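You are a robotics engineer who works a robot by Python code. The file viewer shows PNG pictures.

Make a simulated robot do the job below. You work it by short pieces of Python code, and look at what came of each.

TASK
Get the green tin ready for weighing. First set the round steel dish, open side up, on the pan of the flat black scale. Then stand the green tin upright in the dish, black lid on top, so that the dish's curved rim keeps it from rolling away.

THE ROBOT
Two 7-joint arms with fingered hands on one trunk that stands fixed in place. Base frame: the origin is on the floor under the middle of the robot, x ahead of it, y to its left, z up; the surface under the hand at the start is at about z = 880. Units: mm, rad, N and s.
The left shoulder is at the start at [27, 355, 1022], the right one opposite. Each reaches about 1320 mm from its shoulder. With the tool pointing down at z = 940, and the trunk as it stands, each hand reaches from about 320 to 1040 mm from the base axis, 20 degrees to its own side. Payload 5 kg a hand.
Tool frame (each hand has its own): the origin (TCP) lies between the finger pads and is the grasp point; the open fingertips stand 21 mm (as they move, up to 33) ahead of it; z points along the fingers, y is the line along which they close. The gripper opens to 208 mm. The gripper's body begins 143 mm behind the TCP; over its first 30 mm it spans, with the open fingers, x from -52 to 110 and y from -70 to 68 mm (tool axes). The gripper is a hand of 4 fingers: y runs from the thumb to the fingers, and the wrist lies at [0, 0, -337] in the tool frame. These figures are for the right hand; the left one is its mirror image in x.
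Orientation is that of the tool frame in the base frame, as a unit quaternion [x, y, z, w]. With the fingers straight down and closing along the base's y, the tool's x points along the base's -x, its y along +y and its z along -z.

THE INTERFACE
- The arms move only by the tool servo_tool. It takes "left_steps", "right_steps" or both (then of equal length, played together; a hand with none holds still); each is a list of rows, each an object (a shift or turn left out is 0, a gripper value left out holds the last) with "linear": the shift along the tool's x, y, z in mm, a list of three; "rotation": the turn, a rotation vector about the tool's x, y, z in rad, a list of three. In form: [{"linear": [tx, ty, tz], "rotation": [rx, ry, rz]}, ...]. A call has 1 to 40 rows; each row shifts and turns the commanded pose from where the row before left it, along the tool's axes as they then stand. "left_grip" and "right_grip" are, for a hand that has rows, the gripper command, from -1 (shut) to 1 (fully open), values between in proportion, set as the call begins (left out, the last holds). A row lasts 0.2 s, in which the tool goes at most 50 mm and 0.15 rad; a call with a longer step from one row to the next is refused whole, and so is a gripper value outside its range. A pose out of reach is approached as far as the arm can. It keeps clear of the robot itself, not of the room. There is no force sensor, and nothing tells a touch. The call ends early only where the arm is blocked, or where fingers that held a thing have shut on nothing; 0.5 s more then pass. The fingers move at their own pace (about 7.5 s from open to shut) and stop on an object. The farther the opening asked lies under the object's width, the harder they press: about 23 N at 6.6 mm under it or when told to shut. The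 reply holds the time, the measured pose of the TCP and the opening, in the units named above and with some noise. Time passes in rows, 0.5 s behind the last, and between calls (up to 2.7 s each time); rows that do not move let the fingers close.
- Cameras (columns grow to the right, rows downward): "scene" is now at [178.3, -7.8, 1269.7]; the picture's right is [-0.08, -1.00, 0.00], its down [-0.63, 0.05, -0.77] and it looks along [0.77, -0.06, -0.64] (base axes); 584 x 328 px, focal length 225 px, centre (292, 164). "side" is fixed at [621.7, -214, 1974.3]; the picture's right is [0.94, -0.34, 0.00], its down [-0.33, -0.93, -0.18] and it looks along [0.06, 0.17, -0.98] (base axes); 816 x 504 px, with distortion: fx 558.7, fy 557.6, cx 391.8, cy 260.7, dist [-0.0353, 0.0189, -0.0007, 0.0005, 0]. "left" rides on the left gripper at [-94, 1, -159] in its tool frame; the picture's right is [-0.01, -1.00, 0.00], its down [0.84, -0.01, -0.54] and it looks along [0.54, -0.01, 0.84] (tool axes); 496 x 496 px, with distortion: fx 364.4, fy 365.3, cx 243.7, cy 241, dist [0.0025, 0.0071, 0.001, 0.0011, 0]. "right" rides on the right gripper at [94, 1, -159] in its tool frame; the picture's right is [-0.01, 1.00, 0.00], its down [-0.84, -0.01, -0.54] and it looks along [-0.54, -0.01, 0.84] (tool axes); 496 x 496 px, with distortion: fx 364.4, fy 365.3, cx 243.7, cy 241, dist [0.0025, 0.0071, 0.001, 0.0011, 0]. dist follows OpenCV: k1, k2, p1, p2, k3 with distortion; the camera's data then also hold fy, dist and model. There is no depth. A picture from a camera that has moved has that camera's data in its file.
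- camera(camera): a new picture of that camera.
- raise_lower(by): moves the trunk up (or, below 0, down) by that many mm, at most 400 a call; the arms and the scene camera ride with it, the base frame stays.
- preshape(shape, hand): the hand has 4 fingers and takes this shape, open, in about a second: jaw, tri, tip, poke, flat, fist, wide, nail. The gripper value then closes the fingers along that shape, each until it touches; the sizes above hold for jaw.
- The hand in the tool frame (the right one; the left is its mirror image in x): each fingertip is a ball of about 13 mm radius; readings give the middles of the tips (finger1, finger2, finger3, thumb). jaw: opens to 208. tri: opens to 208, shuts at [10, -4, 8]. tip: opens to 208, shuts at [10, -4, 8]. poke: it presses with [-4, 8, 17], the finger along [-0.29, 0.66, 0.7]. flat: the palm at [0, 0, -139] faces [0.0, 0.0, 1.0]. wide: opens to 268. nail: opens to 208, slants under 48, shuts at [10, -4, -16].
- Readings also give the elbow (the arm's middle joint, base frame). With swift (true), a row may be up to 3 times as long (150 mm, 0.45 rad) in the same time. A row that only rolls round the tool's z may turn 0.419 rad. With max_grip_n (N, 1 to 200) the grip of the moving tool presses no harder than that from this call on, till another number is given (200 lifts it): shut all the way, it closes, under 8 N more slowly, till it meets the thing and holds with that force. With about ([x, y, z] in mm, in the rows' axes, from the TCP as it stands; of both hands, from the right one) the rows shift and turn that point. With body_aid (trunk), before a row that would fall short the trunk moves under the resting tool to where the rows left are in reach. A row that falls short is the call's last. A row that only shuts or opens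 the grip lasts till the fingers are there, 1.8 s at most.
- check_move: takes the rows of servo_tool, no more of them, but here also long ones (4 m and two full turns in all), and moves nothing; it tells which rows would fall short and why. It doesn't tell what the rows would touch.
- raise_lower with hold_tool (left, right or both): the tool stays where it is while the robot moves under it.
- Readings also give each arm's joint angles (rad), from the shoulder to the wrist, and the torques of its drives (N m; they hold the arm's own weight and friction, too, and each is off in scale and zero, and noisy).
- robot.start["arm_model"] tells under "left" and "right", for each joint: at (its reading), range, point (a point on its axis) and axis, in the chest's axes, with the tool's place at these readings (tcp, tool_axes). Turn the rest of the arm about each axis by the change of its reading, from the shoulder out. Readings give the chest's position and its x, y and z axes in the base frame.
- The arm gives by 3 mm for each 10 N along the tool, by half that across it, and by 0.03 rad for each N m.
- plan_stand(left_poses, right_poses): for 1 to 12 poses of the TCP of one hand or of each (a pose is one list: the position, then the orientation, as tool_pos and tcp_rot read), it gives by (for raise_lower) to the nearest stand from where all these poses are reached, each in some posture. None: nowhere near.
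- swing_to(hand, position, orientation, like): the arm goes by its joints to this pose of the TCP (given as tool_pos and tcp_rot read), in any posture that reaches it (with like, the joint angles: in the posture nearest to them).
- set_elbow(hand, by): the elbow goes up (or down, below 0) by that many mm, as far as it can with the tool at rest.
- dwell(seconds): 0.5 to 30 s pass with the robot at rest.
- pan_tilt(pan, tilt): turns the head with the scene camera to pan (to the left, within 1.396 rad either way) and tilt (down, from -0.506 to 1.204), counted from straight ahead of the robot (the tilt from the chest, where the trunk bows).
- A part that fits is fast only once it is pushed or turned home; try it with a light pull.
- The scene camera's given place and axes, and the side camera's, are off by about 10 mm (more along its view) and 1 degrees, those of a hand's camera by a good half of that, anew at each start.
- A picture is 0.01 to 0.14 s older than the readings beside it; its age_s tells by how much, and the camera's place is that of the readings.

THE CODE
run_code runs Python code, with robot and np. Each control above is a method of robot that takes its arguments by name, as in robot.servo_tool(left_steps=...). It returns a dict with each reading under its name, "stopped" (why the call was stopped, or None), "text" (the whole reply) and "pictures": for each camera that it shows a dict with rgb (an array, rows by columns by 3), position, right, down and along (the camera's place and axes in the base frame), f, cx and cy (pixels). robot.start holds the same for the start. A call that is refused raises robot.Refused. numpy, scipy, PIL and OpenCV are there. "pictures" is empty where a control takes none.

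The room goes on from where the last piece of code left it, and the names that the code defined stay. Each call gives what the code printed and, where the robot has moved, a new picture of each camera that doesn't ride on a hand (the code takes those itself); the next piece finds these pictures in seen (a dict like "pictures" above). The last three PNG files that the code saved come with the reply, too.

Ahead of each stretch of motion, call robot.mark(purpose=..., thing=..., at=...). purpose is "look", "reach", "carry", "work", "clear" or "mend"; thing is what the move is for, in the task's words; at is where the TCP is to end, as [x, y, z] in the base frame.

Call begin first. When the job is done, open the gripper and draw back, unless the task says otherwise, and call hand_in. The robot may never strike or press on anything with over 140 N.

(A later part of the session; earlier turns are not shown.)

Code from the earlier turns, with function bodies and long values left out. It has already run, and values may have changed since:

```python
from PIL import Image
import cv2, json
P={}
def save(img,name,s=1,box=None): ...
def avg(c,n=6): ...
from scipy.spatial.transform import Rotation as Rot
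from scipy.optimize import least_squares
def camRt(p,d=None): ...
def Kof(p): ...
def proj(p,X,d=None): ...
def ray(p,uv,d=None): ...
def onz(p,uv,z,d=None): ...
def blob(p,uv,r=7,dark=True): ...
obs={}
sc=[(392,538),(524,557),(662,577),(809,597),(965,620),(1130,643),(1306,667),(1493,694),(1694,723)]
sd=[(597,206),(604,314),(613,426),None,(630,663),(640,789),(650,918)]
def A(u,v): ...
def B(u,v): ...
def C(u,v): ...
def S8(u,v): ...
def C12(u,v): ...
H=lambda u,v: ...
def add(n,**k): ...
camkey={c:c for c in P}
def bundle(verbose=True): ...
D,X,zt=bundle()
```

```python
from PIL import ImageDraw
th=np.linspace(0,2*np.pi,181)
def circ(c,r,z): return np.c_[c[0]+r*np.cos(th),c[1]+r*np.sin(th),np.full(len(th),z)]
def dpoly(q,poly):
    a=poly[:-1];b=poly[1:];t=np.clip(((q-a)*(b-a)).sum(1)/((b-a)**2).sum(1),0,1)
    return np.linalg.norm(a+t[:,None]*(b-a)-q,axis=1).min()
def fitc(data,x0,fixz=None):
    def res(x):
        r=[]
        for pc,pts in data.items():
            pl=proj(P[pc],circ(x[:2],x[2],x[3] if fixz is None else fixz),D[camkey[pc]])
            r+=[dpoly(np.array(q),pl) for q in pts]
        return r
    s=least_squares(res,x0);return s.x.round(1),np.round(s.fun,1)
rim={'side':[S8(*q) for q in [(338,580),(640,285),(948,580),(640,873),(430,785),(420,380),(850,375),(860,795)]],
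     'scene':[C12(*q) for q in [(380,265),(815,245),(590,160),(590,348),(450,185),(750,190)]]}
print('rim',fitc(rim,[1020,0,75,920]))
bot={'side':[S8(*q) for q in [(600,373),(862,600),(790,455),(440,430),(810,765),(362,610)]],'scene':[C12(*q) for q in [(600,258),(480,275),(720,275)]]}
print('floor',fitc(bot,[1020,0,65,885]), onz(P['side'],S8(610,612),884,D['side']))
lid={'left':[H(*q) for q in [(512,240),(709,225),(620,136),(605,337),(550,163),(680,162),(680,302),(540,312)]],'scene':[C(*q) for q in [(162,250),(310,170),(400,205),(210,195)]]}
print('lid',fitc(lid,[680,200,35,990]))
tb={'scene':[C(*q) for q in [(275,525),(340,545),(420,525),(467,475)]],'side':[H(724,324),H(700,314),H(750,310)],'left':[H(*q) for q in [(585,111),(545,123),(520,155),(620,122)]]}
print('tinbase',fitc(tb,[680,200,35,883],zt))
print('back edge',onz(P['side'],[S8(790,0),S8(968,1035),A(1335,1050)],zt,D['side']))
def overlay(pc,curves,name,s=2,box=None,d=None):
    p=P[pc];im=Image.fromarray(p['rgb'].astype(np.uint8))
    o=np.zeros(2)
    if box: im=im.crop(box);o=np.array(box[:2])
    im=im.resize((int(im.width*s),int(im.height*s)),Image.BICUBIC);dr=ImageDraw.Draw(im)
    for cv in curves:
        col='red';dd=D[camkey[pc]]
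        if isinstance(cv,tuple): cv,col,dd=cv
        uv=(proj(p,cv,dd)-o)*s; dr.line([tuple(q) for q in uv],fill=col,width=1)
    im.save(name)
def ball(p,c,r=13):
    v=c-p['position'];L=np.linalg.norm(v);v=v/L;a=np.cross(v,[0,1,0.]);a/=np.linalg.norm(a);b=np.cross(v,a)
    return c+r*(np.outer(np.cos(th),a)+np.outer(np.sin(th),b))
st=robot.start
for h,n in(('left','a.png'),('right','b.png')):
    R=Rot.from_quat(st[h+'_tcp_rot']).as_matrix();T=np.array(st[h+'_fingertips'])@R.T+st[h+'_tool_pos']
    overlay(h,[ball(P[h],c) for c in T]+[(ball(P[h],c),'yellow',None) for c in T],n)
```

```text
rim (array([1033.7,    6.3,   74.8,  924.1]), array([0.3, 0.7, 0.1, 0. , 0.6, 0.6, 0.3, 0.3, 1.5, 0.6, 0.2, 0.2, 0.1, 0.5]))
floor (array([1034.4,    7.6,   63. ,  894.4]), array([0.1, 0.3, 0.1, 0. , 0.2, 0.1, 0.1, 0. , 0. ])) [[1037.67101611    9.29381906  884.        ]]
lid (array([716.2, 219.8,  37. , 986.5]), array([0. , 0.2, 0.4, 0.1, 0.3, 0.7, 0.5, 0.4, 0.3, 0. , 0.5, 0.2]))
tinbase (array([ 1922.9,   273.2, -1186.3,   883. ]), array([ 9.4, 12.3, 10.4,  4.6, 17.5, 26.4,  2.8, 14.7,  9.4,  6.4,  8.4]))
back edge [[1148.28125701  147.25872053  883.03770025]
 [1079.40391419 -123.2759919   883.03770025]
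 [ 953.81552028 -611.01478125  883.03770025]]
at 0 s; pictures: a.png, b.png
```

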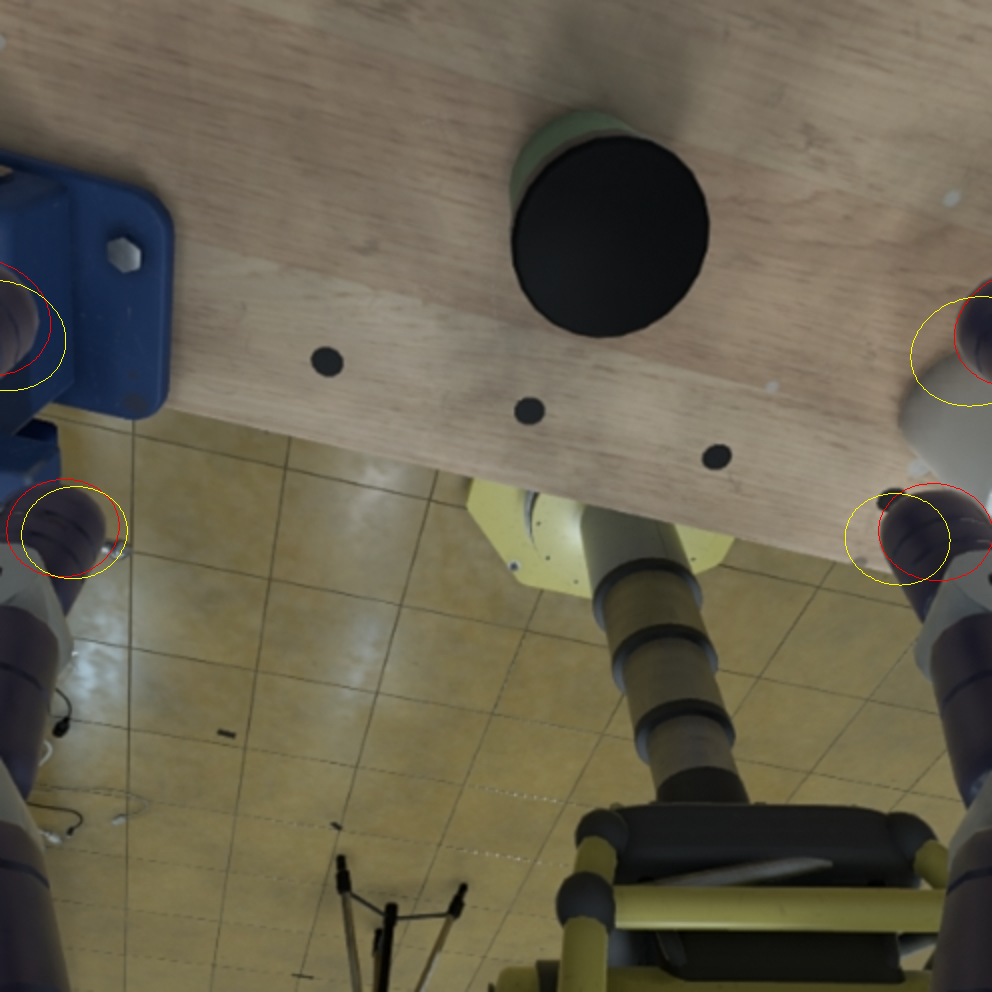

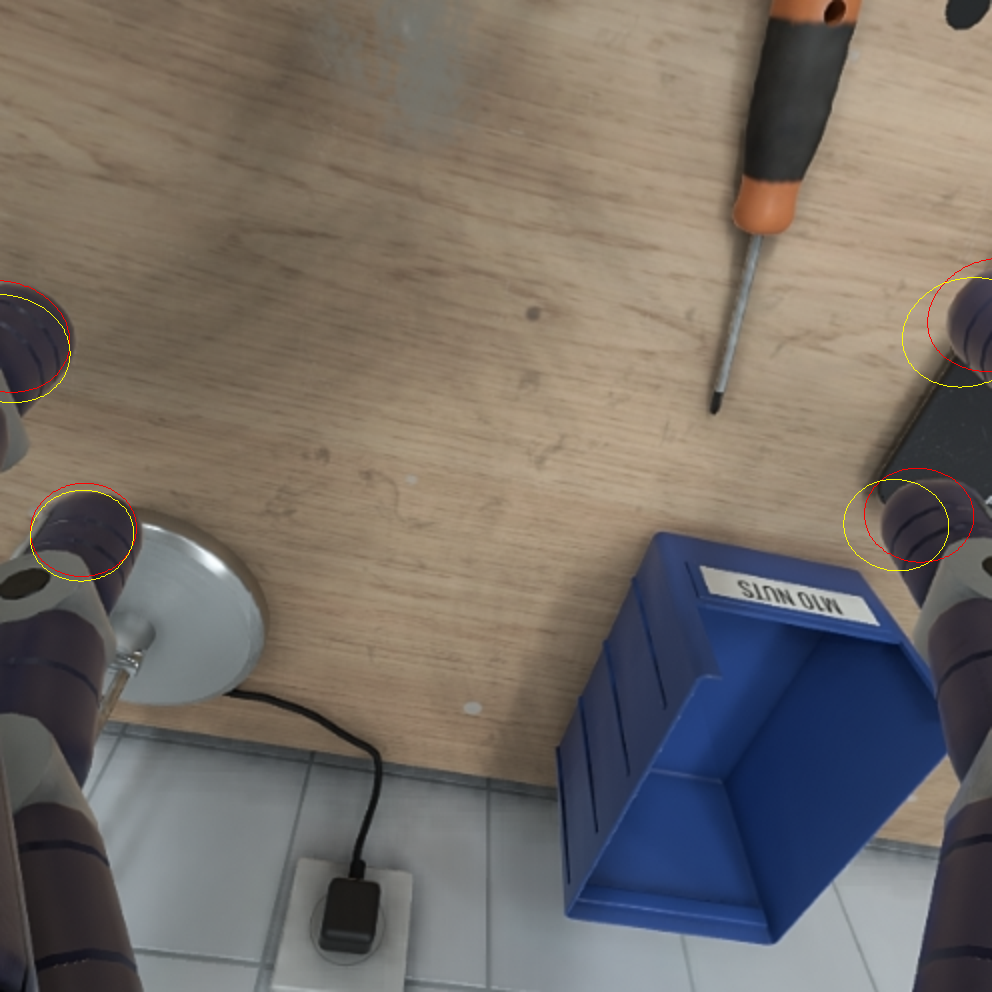

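```python
def onplane(pc,uv,n,d0):
    t,v=ray(P[pc],uv,D[camkey[pc]]);n=np.array(n,float);return t+v*((d0-t@n)/(v@n))[:,None]
def tri(**k):
    M=np.zeros((3,3));b=np.zeros(3)
    for pc,q in k.items():
        t,v=ray(P[pc],q,D[camkey[pc]]);Q=np.eye(3)-np.outer(v[0],v[0]);M+=Q;b+=Q@t
    x=np.linalg.solve(M,b);return x.round(1),[(proj(P[pc],x,D[camkey[pc]])[0]-q).round(1) for pc,q in k.items()]
print('pins',onplane('scene',np.array([(174,103),(200,195),(512,100),(566,191)])/3,[1,0,0],659)-st['left_tool_pos'])
print('tips',onplane('scene',np.array([(237,242),(595,237)])/3,[1,0,0],673)-st['left_tool_pos'])
print('tips2',onplane('scene',np.array([(290,217),(613,212)])/3,[1,0,0],731)-st['left_tool_pos'])
nW=np.array([0.968,-0.25,0]);dE=nW@[1079.4,-123.3,0]
for g in (0,20,40):
    print(g,'side',onplane('side',[H(1462,305),H(1515,543),H(1382,576),H(1290,598),H(1340,384)],nW,dE+g).round().tolist())
    print(g,'scene',onplane('scene',np.array([(790,181),(900,188),(1015,195),(778,42),(905,47),(1040,52)])/3,nW,dE+g).round().tolist())
sc_edges=onz(P['side'],[A(92,354),A(543,308),A(580,665),A(117,712),A(158,645)],901,D['side']);print(sc_edges,sc_edges[:4].mean(0))
tinc=np.array([716.2,219.8])
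cv=[circ(tinc,37,986.5),circ(tinc,37,965),circ(tinc,35.5,zt),circ([1034,7],75,923),circ([1034,7],64,zt)]
overlay('scene',cv,'a.png',9,(155,75,305,175))
overlay('side',cv,'b.png',5,(320,90,610,240))
overlay('left',cv[:3],'c.png',5,(220,30,400,200))
```

```text
pins [[ -42.8          99.54733074   79.36357843]
 [ -42.8         115.01754079   28.53936016]
 [ -42.8         -91.56929981   80.62726106]
 [ -42.8        -109.03230277   28.60598959]]
tips [[ -28.8         120.51789253   -5.51676565]
 [ -28.8        -115.72128575   -5.82157697]]
tips2 [[  29.2         119.67937694   -6.98328063]
 [  29.2        -115.43152495   -6.35702577]]
0 side [[1080.0, -122.0, 1355.0], [1044.0, -260.0, 1357.0], [1044.0, -261.0, 1213.0], [1044.0, -260.0, 1070.0], [1079.0, -124.0, 1207.0]]
0 scene [[1117.0, 24.0, 1032.0], [1081.0, -115.0, 1032.0], [1045.0, -255.0, 1032.0], [1118.0, 28.0, 1183.0], [1081.0, -116.0, 1182.0], [1044.0, -261.0, 1182.0]]
20 side [[1102.0, -118.0, 1326.0], [1064.0, -263.0, 1327.0], [1064.0, -263.0, 1177.0], [1064.0, -263.0, 1027.0], [1101.0, -120.0, 1171.0]]
20 scene [[1138.0, 25.0, 1027.0], [1101.0, -118.0, 1026.0], [1065.0, -261.0, 1027.0], [1139.0, 28.0, 1181.0], [1101.0, -118.0, 1180.0], [1063.0, -267.0, 1180.0]]
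40 side [[1123.0, -114.0, 1297.0], [1084.0, -265.0, 1298.0], [1084.0, -265.0, 1141.0], [1084.0, -265.0, 985.0], [1123.0, -116.0, 1134.0]]
40 scene [[1159.0, 26.0, 1021.0], [1122.0, -120.0, 1021.0], [1084.0, -266.0, 1021.0], [1160.0, 29.0, 1179.0], [1121.0, -121.0, 1178.0], [1082.0, -273.0, 1178.0]]
[[ 519.79206642 -107.80568317  901.        ]
 [ 729.86494388 -161.50760987  901.        ]
 [ 686.45882074 -323.44668117  901.        ]
 [ 476.40953572 -269.14040342  901.        ]
 [ 504.47574505 -246.87900819  901.        ]] [ 603.13134169 -215.47509441  901.        ]
at 0 s; pictures: a.png, b.png, c.png
```

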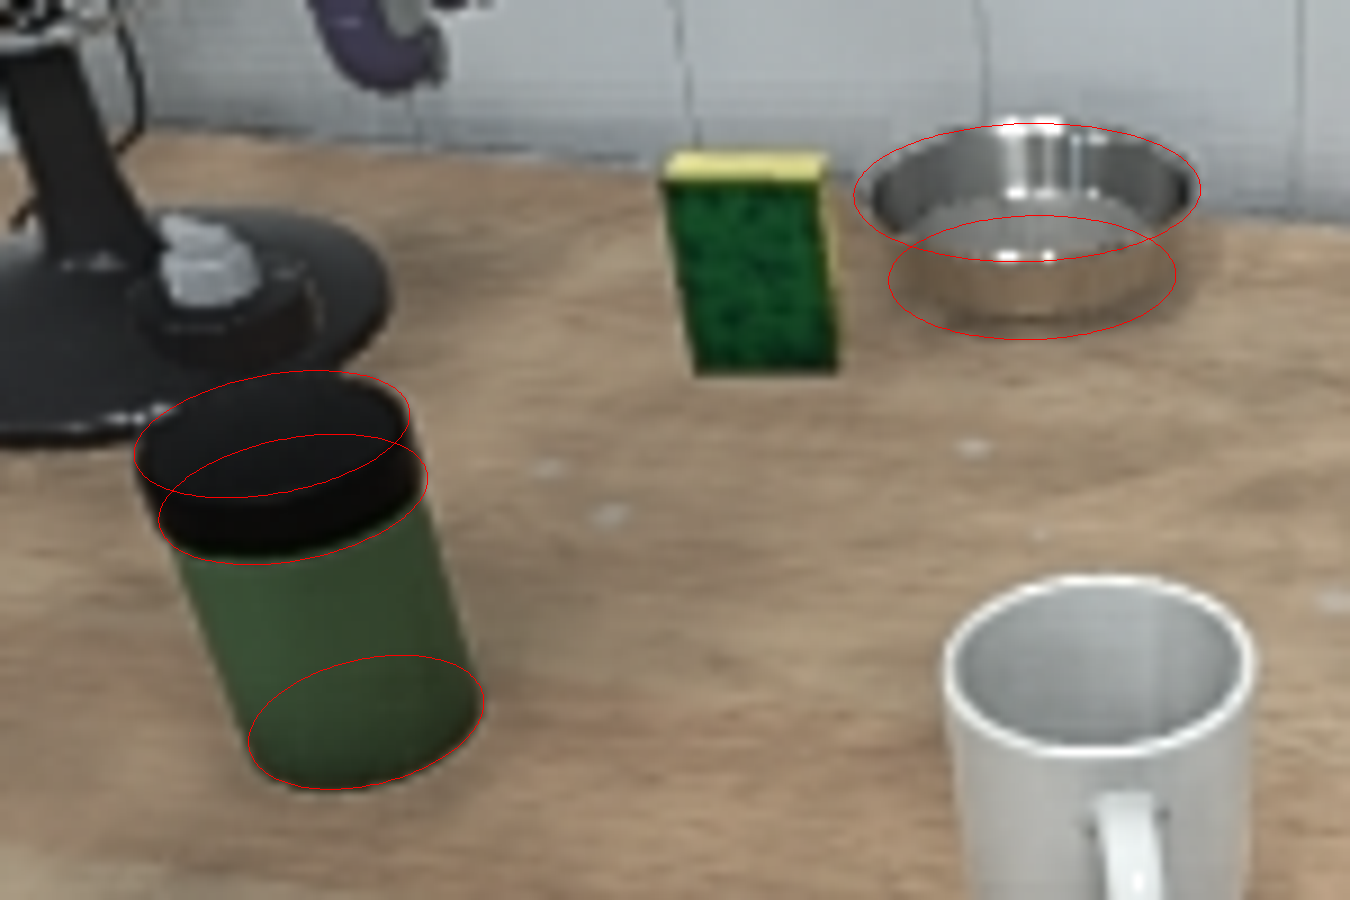

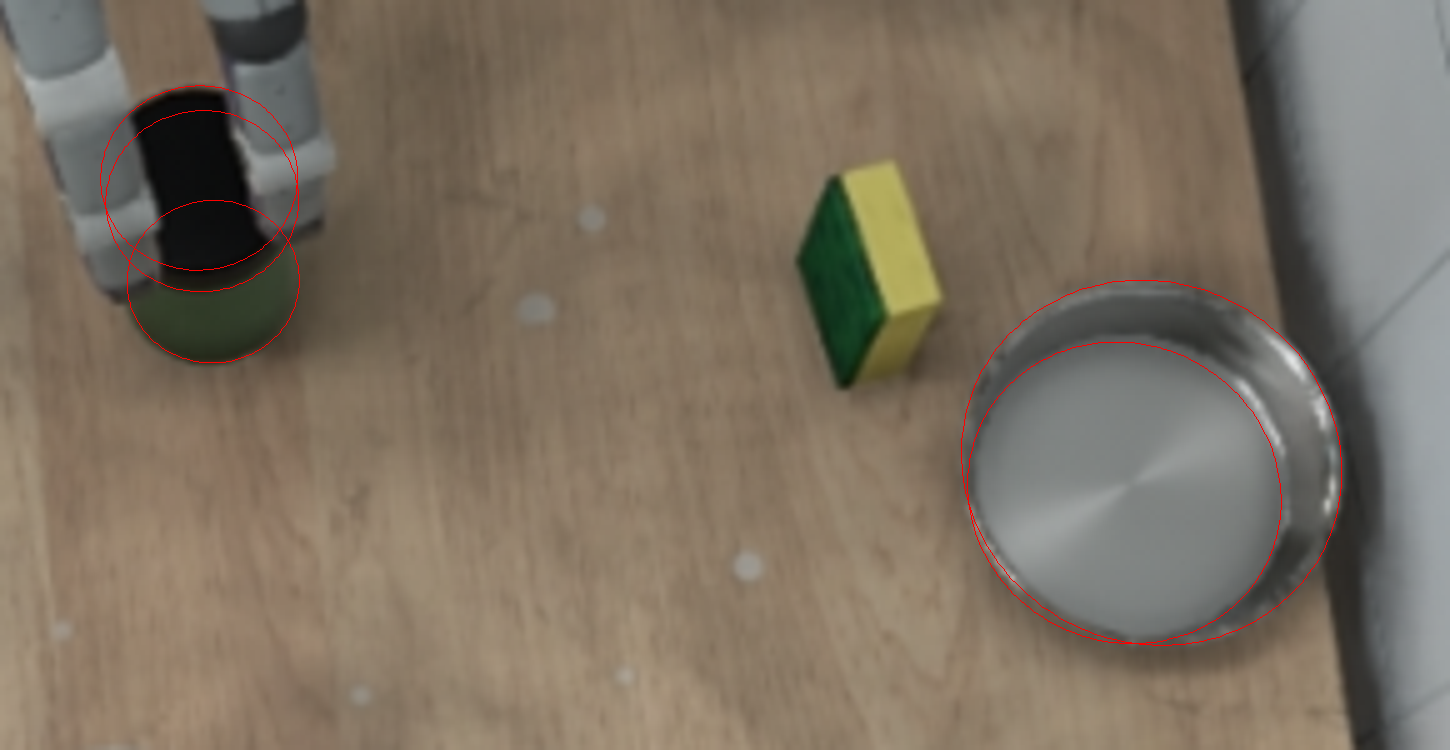

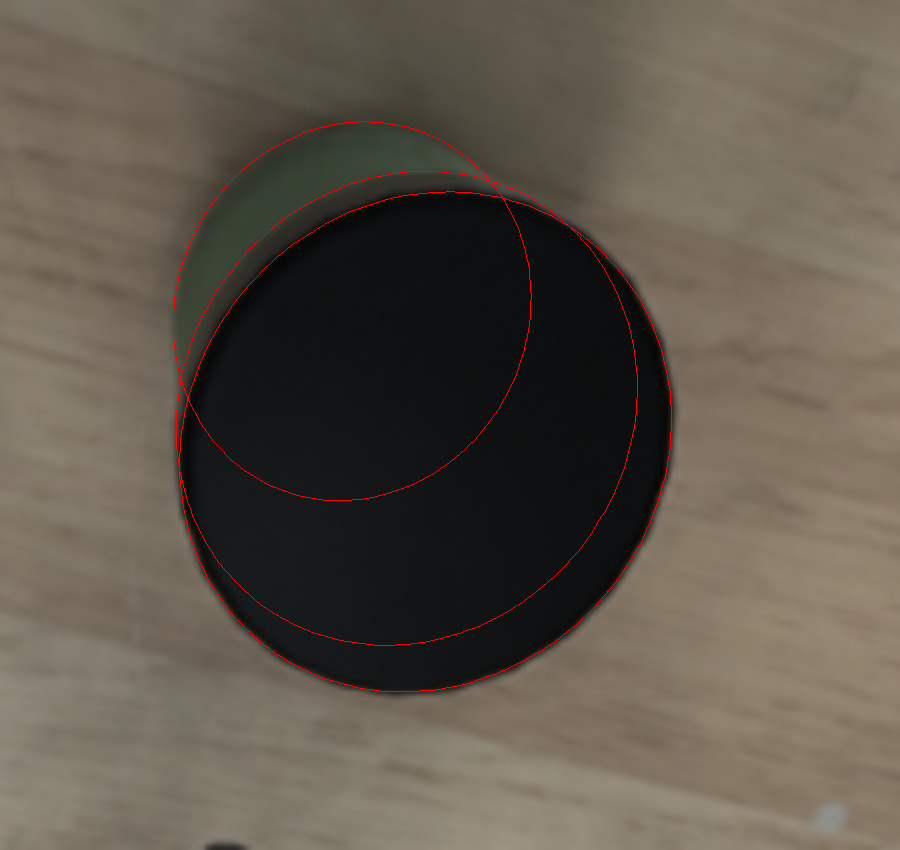

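```python
R0=Rot.from_quat([0,1,0,0])
def ori(yaw,tilt,roll=0):
    # yaw: heading (deg); tilt: fingers point forward along heading; roll about tool z
    return Rot.from_euler('z',yaw,degrees=True)*Rot.from_euler('y',-tilt,degrees=True)*R0*Rot.from_euler('z',roll,degrees=True)
dish=np.array([1034,7.])
def gpose(yaw,tilt,roll=0,c=dish,zlow=899):
    R=ori(yaw,tilt,roll);mid=np.r_[c,zlow+29*np.sin(np.radians(tilt))]
    return mid-R.apply([0,0,19]),R
for hand in('left','right'):
  for roll in (0,180):
    for t in (0,6,10,14,16,18,20,22,25):
        p,R=gpose(-17,t,roll)
        try:
            r=robot.plan_stand(**{hand+'_poses':[list(map(float,np.r_[p,R.as_quat()]))]});print(hand,roll,t,r['text'][:200])
        except robot.Refused as e: print(hand,roll,t,'ref',e)
```

```text
left 0 0 by: None
left 0 6 by: None
left 0 10 by: None
left 0 14 by: None
left 0 16 by: None
left 0 18 by: None
left 0 20 by: None
left 0 22 by: None
left 0 25 by: 100.0
left 180 0 by: None
left 180 6 by: None
left 180 10 by: None
left 180 14 by: None
left 180 16 by: None
left 180 18 by: None
left 180 20 by: None
left 180 22 by: None
left 180 25 by: 100.0
right 0 0 by: None
right 0 6 by: None
right 0 10 by: None
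right 0 14 by: None
right 0 16 by: None
right 0 18 by: None
right 0 20 by: None
right 0 22 by: None
right 0 25 by: None
right 180 0 by: None
right 180 6 by: None
right 180 10 by: None
right 180 14 by: None
right 180 16 by: None
right 180 18 by: None
right 180 20 by: None
right 180 22 by: None
right 180 25 by: None
at 0 s; pictures: scene, side
```

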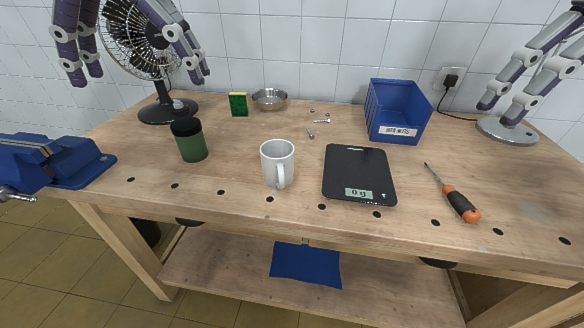

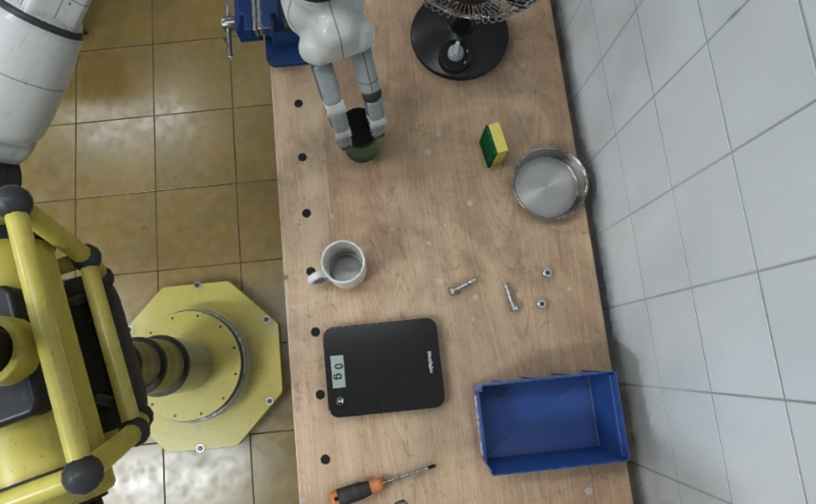

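```python
cur={h:(np.array(st[h+'_tool_pos'],float),Rot.from_quat(st[h+'_tcp_rot'])) for h in('left','right')}
def rows_of(p0,Ra,poses):
    rows=[]
    for p,R in poses:
        rows.append({'linear':[float(v) for v in Ra.inv().apply(p-p0)],'rotation':[float(v) for v in (Ra.inv()*R).as_rotvec()]});p0,Ra=p,R
    return rows
for roll in (0,):
  for t in (17,19,20,21,22,24,26,28):
    p,R=gpose(-17,t,roll)
    r=robot.check_move(left_steps=rows_of(*cur['left'],[(p+[-35,10,100],R),(p,R)]));print(roll,t,r['text'])
print(r.keys())
```

```text
0 17 left hand would fall short: row 2 (row 2: the arm is stretched; short by 47.0 mm and 0.0 rad; the last pose is in reach with the trunk moved by 50.0 mm; with body_aid the robot looks for a place from which the rows are in reach)
left fingertips at the last pose, as now bent (base frame): [[1093.0, 112.0, 927.0], [1040.0, 128.0, 910.0], [971.0, -96.0, 910.0], [1024.0, -112.0, 926.0]]
0 19 every row is in reach
left fingertips at the last pose, as now bent (base frame): [[1092.0, 112.0, 928.0], [1040.0, 128.0, 910.0], [971.0, -96.0, 909.0], [1024.0, -112.0, 928.0]]
0 20 every row is in reach
left fingertips at the last pose, as now bent (base frame): [[1092.0, 112.0, 929.0], [1039.0, 128.0, 910.0], [971.0, -95.0, 909.0], [1023.0, -111.0, 929.0]]
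0 21 every row is in reach
left fingertips at the last pose, as now bent (base frame): [[1091.0, 113.0, 930.0], [1039.0, 128.0, 909.0], [971.0, -95.0, 909.0], [1023.0, -111.0, 930.0]]
0 22 every row is in reach
left fingertips at the last pose, as now bent (base frame): [[1091.0, 113.0, 931.0], [1039.0, 128.0, 909.0], [971.0, -95.0, 909.0], [1023.0, -111.0, 931.0]]
0 24 every row is in reach
left fingertips at the last pose, as now bent (base frame): [[1090.0, 113.0, 933.0], [1040.0, 128.0, 909.0], [971.0, -96.0, 909.0], [1022.0, -111.0, 933.0]]
0 26 every row is in reach
left fingertips at the last pose, as now bent (base frame): [[1089.0, 113.0, 935.0], [1040.0, 128.0, 909.0], [971.0, -96.0, 909.0], [1021.0, -111.0, 934.0]]
0 28 every row is in reach
left fingertips at the last pose, as now bent (base frame): [[1089.0, 113.0, 936.0], [1040.0, 128.0, 909.0], [971.0, -96.0, 909.0], [1020.0, -111.0, 936.0]]
dict_keys(['stopped', 'text', 'every row is in reach', 'left fingertips at the last pose, as now bent (base frame)', 'pictures'])
at 0 s; pictures: scene, side
```

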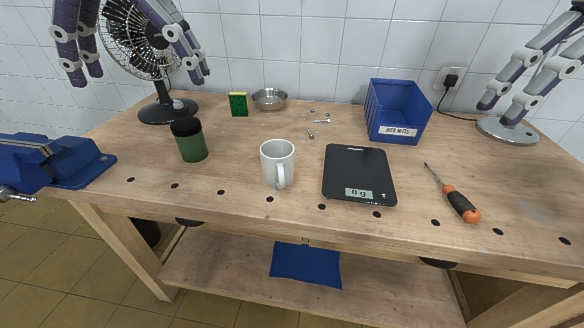

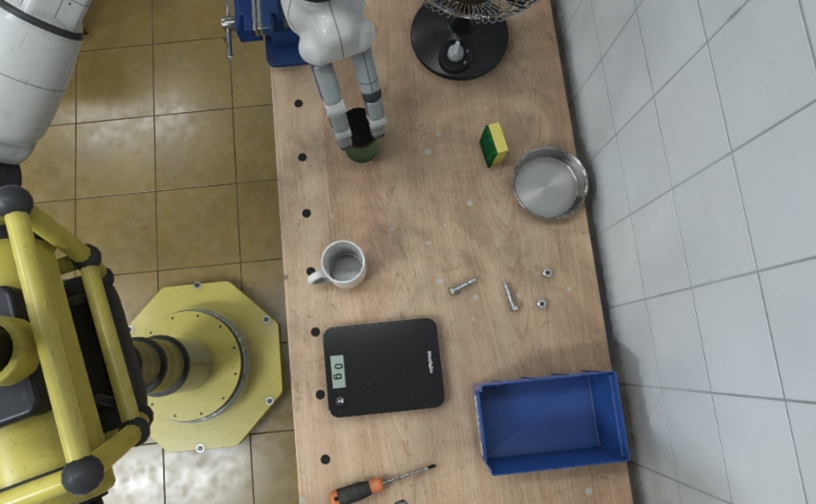

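```python
am=st['arm_model']['left']
def fk(q,am=am):
    R=Rot.identity();t=np.zeros(3);pts=[]
    for i in range(7):
        a=np.array(am['axis'][i]);p=np.array(am['point'][i]);pts.append(R.apply(p)+t)
        Ri=Rot.from_rotvec(a*(q[i]-am['at'][i]));t=t+R.apply(p-Ri.apply(p));R=R*Ri
    return R.apply(am['tcp'])+t,R*Rot.from_matrix(np.array(am['tool_axes']).T),pts
Rc=Rot.from_matrix(np.array(st['chest axes']).T);pc0=np.array(st['chest position'])
def ik(p,R,dz,q0):
    pl=Rc.inv().apply(p-pc0-[0,0,dz]);Rl=Rc.inv()*R;rg=np.array(am['range'])
    def res(q):
        a,b,_=fk(q);return np.r_[a-pl,300*(b*Rl.inv()).as_rotvec(),0.3*(q-q0)]
    s=least_squares(res,np.clip(q0,rg[:,0]+.02,rg[:,1]-.02),bounds=(rg[:,0],rg[:,1]));return s.x,np.linalg.norm(s.fun[:6]),Rc.apply(fk(s.x)[2][3])+pc0+[0,0,dz]
panc=np.array([615,-218.5])
for dz in (0,180):
    q=np.array(am['at'])
    for nm,(p,R) in [('start',cur['left']),('dish',gpose(-17,17)),('scale',gpose(-35,17,c=panc,zlow=917)),('tin',(np.r_[tinc,960],ori(-20,0))),('tin2',(np.r_[panc,990],ori(-35,0)))]:
        q,e,el=ik(p,R,dz,q);print(dz,nm,q.round(2),round(e,1),el.round())
p,R=gpose(-17,21)
p2,R2=gpose(-35,17,c=panc,zlow=917)
print(robot.check_move(left_steps=rows_of(*cur['left'],[(p,R),(p2+[0,0,100],R2),(p2,R2),(np.r_[tinc,1060],ori(-20,0)),(np.r_[tinc,960],ori(-20,0)),(np.r_[panc,1100],ori(-35,0)),(np.r_[panc,990],ori(-35,0))]))['text'])
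```

```text
0 start [ 2.09  0.53 -1.45  1.37 -1.2   2.01 -0.63] 0.0 [ 427.  583. 1244.]
0 dish [ 1.85 -0.25 -1.67  0.15 -1.41  1.48 -1.45] 3.5 [ 496.  191. 1139.]
0 scale [ 2.03 -0.01 -1.56  1.53 -1.37  1.42 -0.61] 0.0 [ 487.  310. 1239.]
0 tin [ 2.01  0.55 -1.63  1.54 -1.22  1.74 -0.91] 0.0 [ 441.  592. 1204.]
0 tin2 [ 2.05 -0.19 -1.54  1.09 -1.14  1.72 -0.86] 0.0 [ 469.  222. 1241.]
180 start [ 1.91  0.65 -1.51  1.63 -1.3   1.8  -0.55] 0.0 [ 433.  633. 1338.]
180 dish [ 1.67 -0.07 -1.66  0.55 -1.55  1.3  -1.23] 0.0 [ 531.  282. 1237.]
180 scale [ 1.78 -0.01 -1.63  1.64 -1.65  1.35 -0.5 ] 0.0 [ 527.  312. 1294.]
180 tin [ 1.79  0.61 -1.65  1.68 -1.41  1.59 -0.85] 0.0 [ 459.  615. 1283.]
180 tin2 [ 1.81 -0.15 -1.58  1.28 -1.35  1.59 -0.75] 0.0 [ 513.  242. 1309.]
left hand would fall short: row 6 (row 6: the arm would meet the robot's body; short by 12.0 mm and 0.0 rad; another posture of the arm reaches the last pose; with body_aid the robot looks for a place from which the rows are in reach)
left fingertips at the last pose, as now bent (base frame): [[707.0, -139.0, 982.0], [659.0, -106.0, 982.0], [525.0, -298.0, 982.0], [573.0, -331.0, 982.0]]
at 0 s; pictures: scene, side
```

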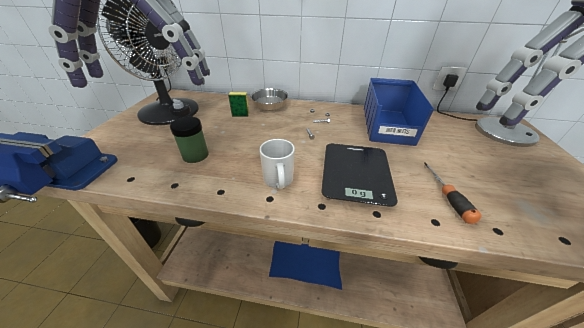

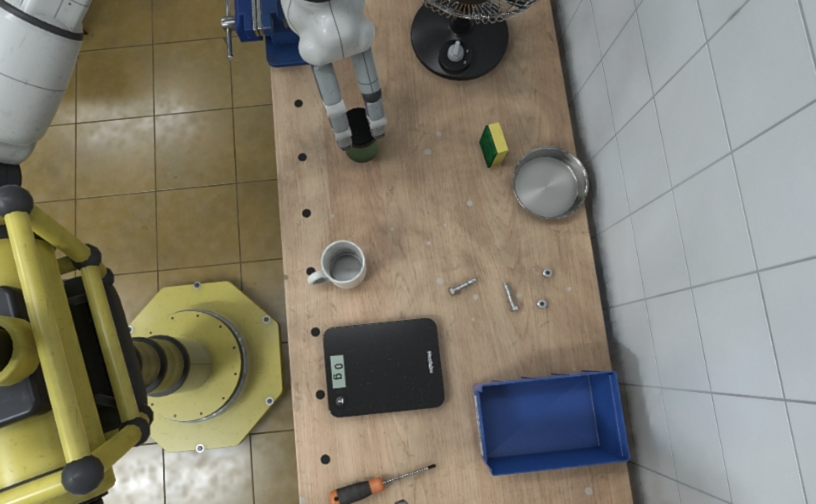

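```python
pg,Rg=gpose(-17,17)
robot.mark(purpose='reach',thing='round steel dish',at=[float(v) for v in pg])
r=robot.raise_lower(by=180,hold_tool='both');print(r['text'])
cur['left']=(np.array(r['left_tool_pos'],float),Rot.from_quat(r['left_tcp_rot']))
for t in (15,16,17,18):
    p,R=gpose(-17,t);p2,R2=gpose(-30,t,c=panc,zlow=917)
    print(t,robot.check_move(left_steps=rows_of(*cur['left'],[(p-R.apply([0,0,110]),R),(p,R),(p+[-15,0,110],R),(p2+[0,0,100],R2),(p2,R2),(np.r_[tinc,1060],ori(-20,0)),(np.r_[tinc,960],ori(-20,0)),(np.r_[panc,1080],ori(-35,0)),(np.r_[panc,990],ori(-35,0))]))['text'].split('\n')[0])
```

```text
time_s: 3.4
left_tool_pos: [702.7, 261.7, 1116.2]
left_tcp_rot: [0.0, 1.0, 0.0, 0.0]
left_grip_width: 207.9
left_shape: jaw
left_fingertips: [[-28.7, 117.7, 8.0], [29.6, 116.8, 7.5], [28.7, -116.8, 8.5], [-28.6, -116.8, 7.5]]
left_joint angles: [1.892, 0.639, -1.525, 1.609, -1.299, 1.794, -0.564]
left_joint torques: [57.4, -2.2, 26.48, -5.02, 0.27, -0.06, -0.21]
left_elbow: [431.9, 628.2, 1341.4]
right_tool_pos: [532.1, -542.6, 1098.4]
right_tcp_rot: [0.001, 1.0, -0.001, 0.001]
right_grip_width: 207.7
right_shape: jaw
right_fingertips: [[29.1, 116.8, 9.4], [-28.3, 116.4, 9.4], [-28.4, -116.2, 9.1], [28.6, -116.6, 8.7]]
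right_joint angles: [-0.134, 2.391, 0.14, 2.002, -0.82, 1.225, 1.986]
right_joint torques: [28.21, 27.15, 16.56, -15.45, 0.0, 0.04, -0.24]
right_elbow: [106.0, -697.6, 1573.1]
trunk travel left (down, up): [-581.0, 40.0]
chest position: [-0.5, -0.5, 1202.9]
chest axes: [[1.0, 0.0, -0.0008], [0.0, 1.0, 0.0], [0.0008, 0.0, 1.0]]
head pan, tilt: [-0.08, 0.689]
15 every row is in reach
16 every row is in reach
17 every row is in reach
18 every row is in reach
at 3 s; pictures: scene, side
```

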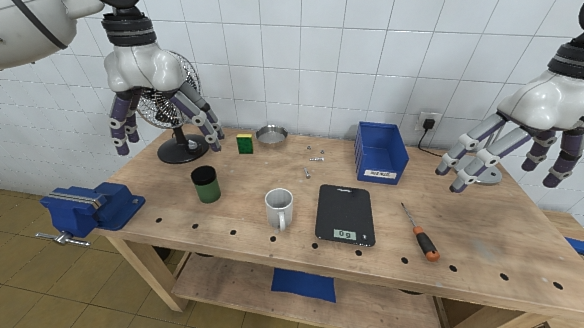

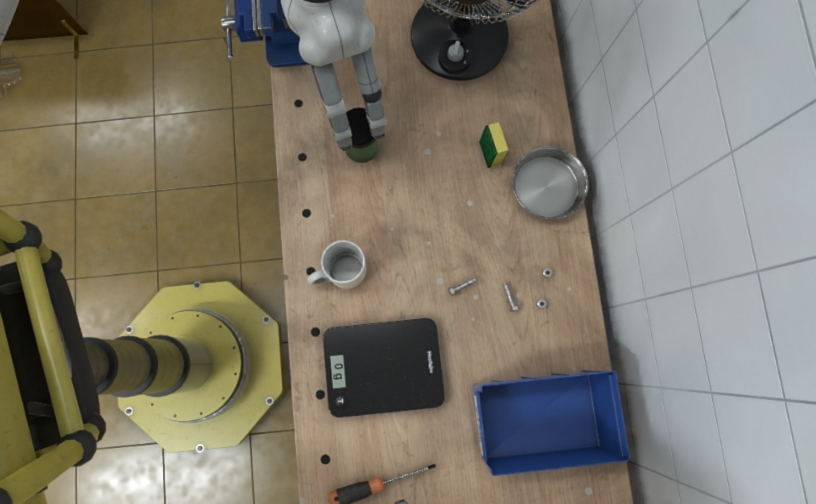

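```python
P['scene2']=avg('scene');camkey['scene2']='scene'
for z in (1120,1160,1200):
    Q=onz(P['side'],[H(850,5),H(910,35),H(965,46),H(1020,32),H(1070,2)],z,D['side']);print(z,Q.round().tolist(),proj(P['scene2'],Q,D['scene']).round().tolist())
from scipy.spatial.transform import Slerp
from math import comb
def bez(ctrl,Ra,Rb,vmax=38,rot_span=(0,1),nmin=3):
    ctrl=np.array(ctrl,float);n=len(ctrl)-1;u=np.linspace(0,1,400)
    pts=sum(comb(n,i)*((1-u)**(n-i)*u**i)[:,None]*ctrl[i] for i in range(n+1))
    s=np.r_[0,np.cumsum(np.linalg.norm(np.diff(pts,axis=0),axis=1))];L=s[-1]
    ang=(Ra.inv()*Rb).magnitude()/(rot_span[1]-rot_span[0])
    N=max(nmin,int(np.ceil(1.5*L/vmax)),int(np.ceil(1.5*ang/0.12)));sl=Slerp([0,1],Rot.concatenate([Ra,Rb]));out=[]
    for k in range(1,N+1):
        w=k/N;w=3*w*w-2*w**3
        out.append((np.array([np.interp(w*L,s,pts[:,j]) for j in range(3)]),sl(float(np.clip((w-rot_span[0])/(rot_span[1]-rot_span[0]),0,1)))))
    return out
def go(poses,**k):
    r=robot.servo_tool(left_steps=rows_of(*cur['left'],poses),**k);cur['left']=poses[-1]
    Rm=Rot.from_quat(r['left_tcp_rot'])
    print('stopped',r['stopped'],'t',r['time_s'],'pos',r['left_tool_pos'],'err',(np.array(r['left_tool_pos'])-poses[-1][0]).round(1),(Rm*poses[-1][1].inv()).as_rotvec().round(3),'w',r['left_grip_width'])
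    print(' tips',r['left_fingertips'],'\n base',(Rm.apply(r['left_fingertips'])+r['left_tool_pos']).round(1).tolist(),'\n q',r['left_joint angles'],'tau',r['left_joint torques'],'chest',r['chest position'])
    return r
gv=lambda w: w/104-1
pg,Rg=gpose(-17,17);pre=pg-Rg.apply([0,0,75])
path=bez([cur['left'][0],[800,110,1115],pg-Rg.apply([0,0,190]),pre],cur['left'][1],Rg,rot_span=(0,.85))
for p,R in path: print(p.round(),(p+R.apply([-42,125,0])).round(),(p+R.apply([-110,70,-150])).round())
save(P['scene2']['rgb'],'a.png',5,(90,20,310,210))
```

```text
1120 [[883.0, 334.0, 1120.0], [920.0, 290.0, 1120.0], [960.0, 265.0, 1120.0], [1009.0, 261.0, 1120.0], [1060.0, 273.0, 1120.0]] [[169.0, 110.0], [186.0, 105.0], [197.0, 100.0], [201.0, 95.0], [201.0, 90.0]]
1160 [[870.0, 309.0, 1160.0], [906.0, 267.0, 1160.0], [944.0, 243.0, 1160.0], [991.0, 239.0, 1160.0], [1040.0, 250.0, 1160.0]] [[172.0, 100.0], [189.0, 95.0], [199.0, 91.0], [203.0, 86.0], [203.0, 81.0]]
1200 [[858.0, 283.0, 1200.0], [892.0, 243.0, 1200.0], [928.0, 220.0, 1200.0], [973.0, 217.0, 1200.0], [1019.0, 228.0, 1200.0]] [[175.0, 89.0], [192.0, 85.0], [202.0, 80.0], [206.0, 76.0], [206.0, 72.0]]
[ 705.  258. 1116.] [ 747.  383. 1116.] [ 815.  328. 1266.]
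[ 711.  249. 1116.] [ 755.  374. 1116.] [ 820.  318. 1267.]
[ 721.  235. 1116.] [ 766.  359. 1117.] [ 829.  303. 1268.]
[ 735.  217. 1116.] [ 783.  340. 1117.] [ 841.  283. 1270.]
[ 753.  196. 1115.] [ 803.  318. 1117.] [ 857.  260. 1271.]
[ 774.  173. 1114.] [ 827.  294. 1116.] [ 876.  236. 1272.]
[ 798.  150. 1112.] [ 854.  269. 1115.] [ 898.  210. 1273.]
[ 825.  127. 1108.] [ 884.  244. 1113.] [ 921.  185. 1272.]
[ 853.  104. 1104.] [ 916.  220. 1110.] [ 947.  161. 1270.]
[ 882.   83. 1097.] [ 948.  198. 1104.] [ 972.  138. 1265.]
[ 911.   65. 1088.] [ 979.  177. 1096.] [ 998.  117. 1258.]
[ 938.   49. 1076.] [1009.  159. 1086.] [1022.  100. 1249.]
[ 962.   36. 1061.] [1036.  144. 1072.] [1043.   85. 1236.]
[ 981.   26. 1044.] [1056.  134. 1056.] [1060.   75. 1220.]
[ 995.   20. 1027.] [1070.  128. 1039.] [1074.   69. 1202.]
[1003.   17. 1011.] [1078.  125. 1024.] [1082.   66. 1187.]
[1007.   15. 1001.] [1082.  123. 1013.] [1086.   64. 1177.]
[1008.   15.  997.] [1083.  123. 1010.] [1087.   64. 1173.]
at 3 s; pictures: a.png
```

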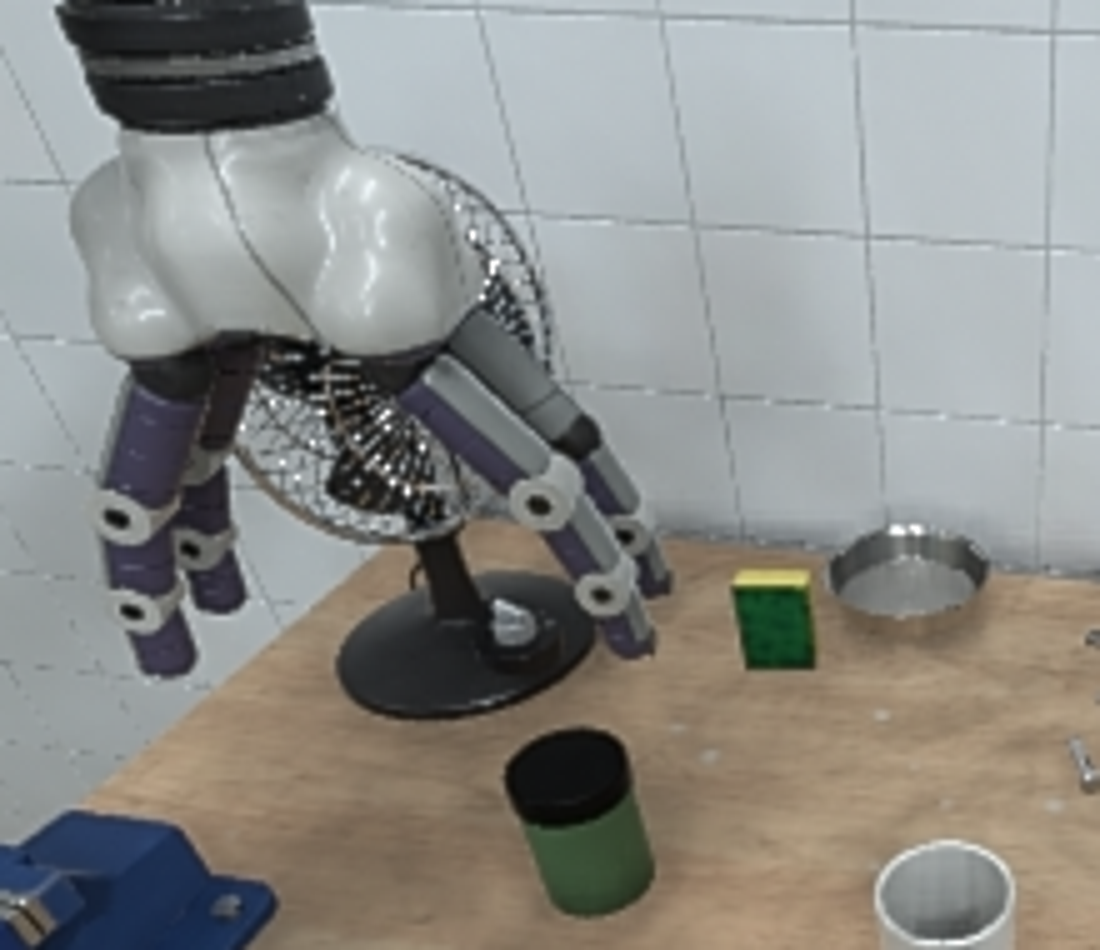

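```python
path=bez([cur['left'][0],[750,70,1115],pg-Rg.apply([0,0,190]),pre],cur['left'][1],Rg,rot_span=(0,.85))
robot.mark(purpose='reach',thing='round steel dish',at=[float(v) for v in pg])
r=go(path,left_grip=gv(172))
P['left2']=avg('left');camkey['left2']='left'
P['scene3']=avg('scene');camkey['scene3']='scene'
P['side3']=avg('side');camkey['side3']='side'
cv=[circ(dish,75,923),circ(dish,63,894)]
overlay('left2',cv+[circ(X[n],4,X[n][2]) for n in X if X[n][0]>700 and -220<X[n][1]<250],'a.png',2.5)
T=Rot.from_quat(r['left_tcp_rot']).apply(r['left_fingertips'])+r['left_tool_pos']
overlay('scene3',cv+[ball(P['scene3'],c) for c in T],'b.png',9,(210,60,330,165))
overlay('side3',cv+[ball(P['side3'],c) for c in T],'c.png',5,(430,70,650,270))
```

```text
stopped None t 7.5 pos [1008.1, 15.3, 998.3] err [0.4 0.3 0.9] [ 0.006 -0.001  0.001] w 171.2
 tips [[-28.4, 98.7, 8.7], [28.7, 98.6, 8.9], [28.8, -99.1, 8.6], [-29.2, -98.3, 8.2]] 
 base [[1065.3, 101.1, 998.8], [1013.1, 117.0, 982.0], [955.3, -72.1, 981.1], [1008.5, -87.6, 998.4]] 
 q [1.707, -0.03, -1.578, 0.634, -1.592, 1.4, -1.196] tau [71.79, 1.88, 15.98, -0.15, -0.2, -1.42, 0.07] chest [-0.2, -0.3, 1203.0]
at 7 s; pictures: scene, side, a.png, b.png, c.png
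```

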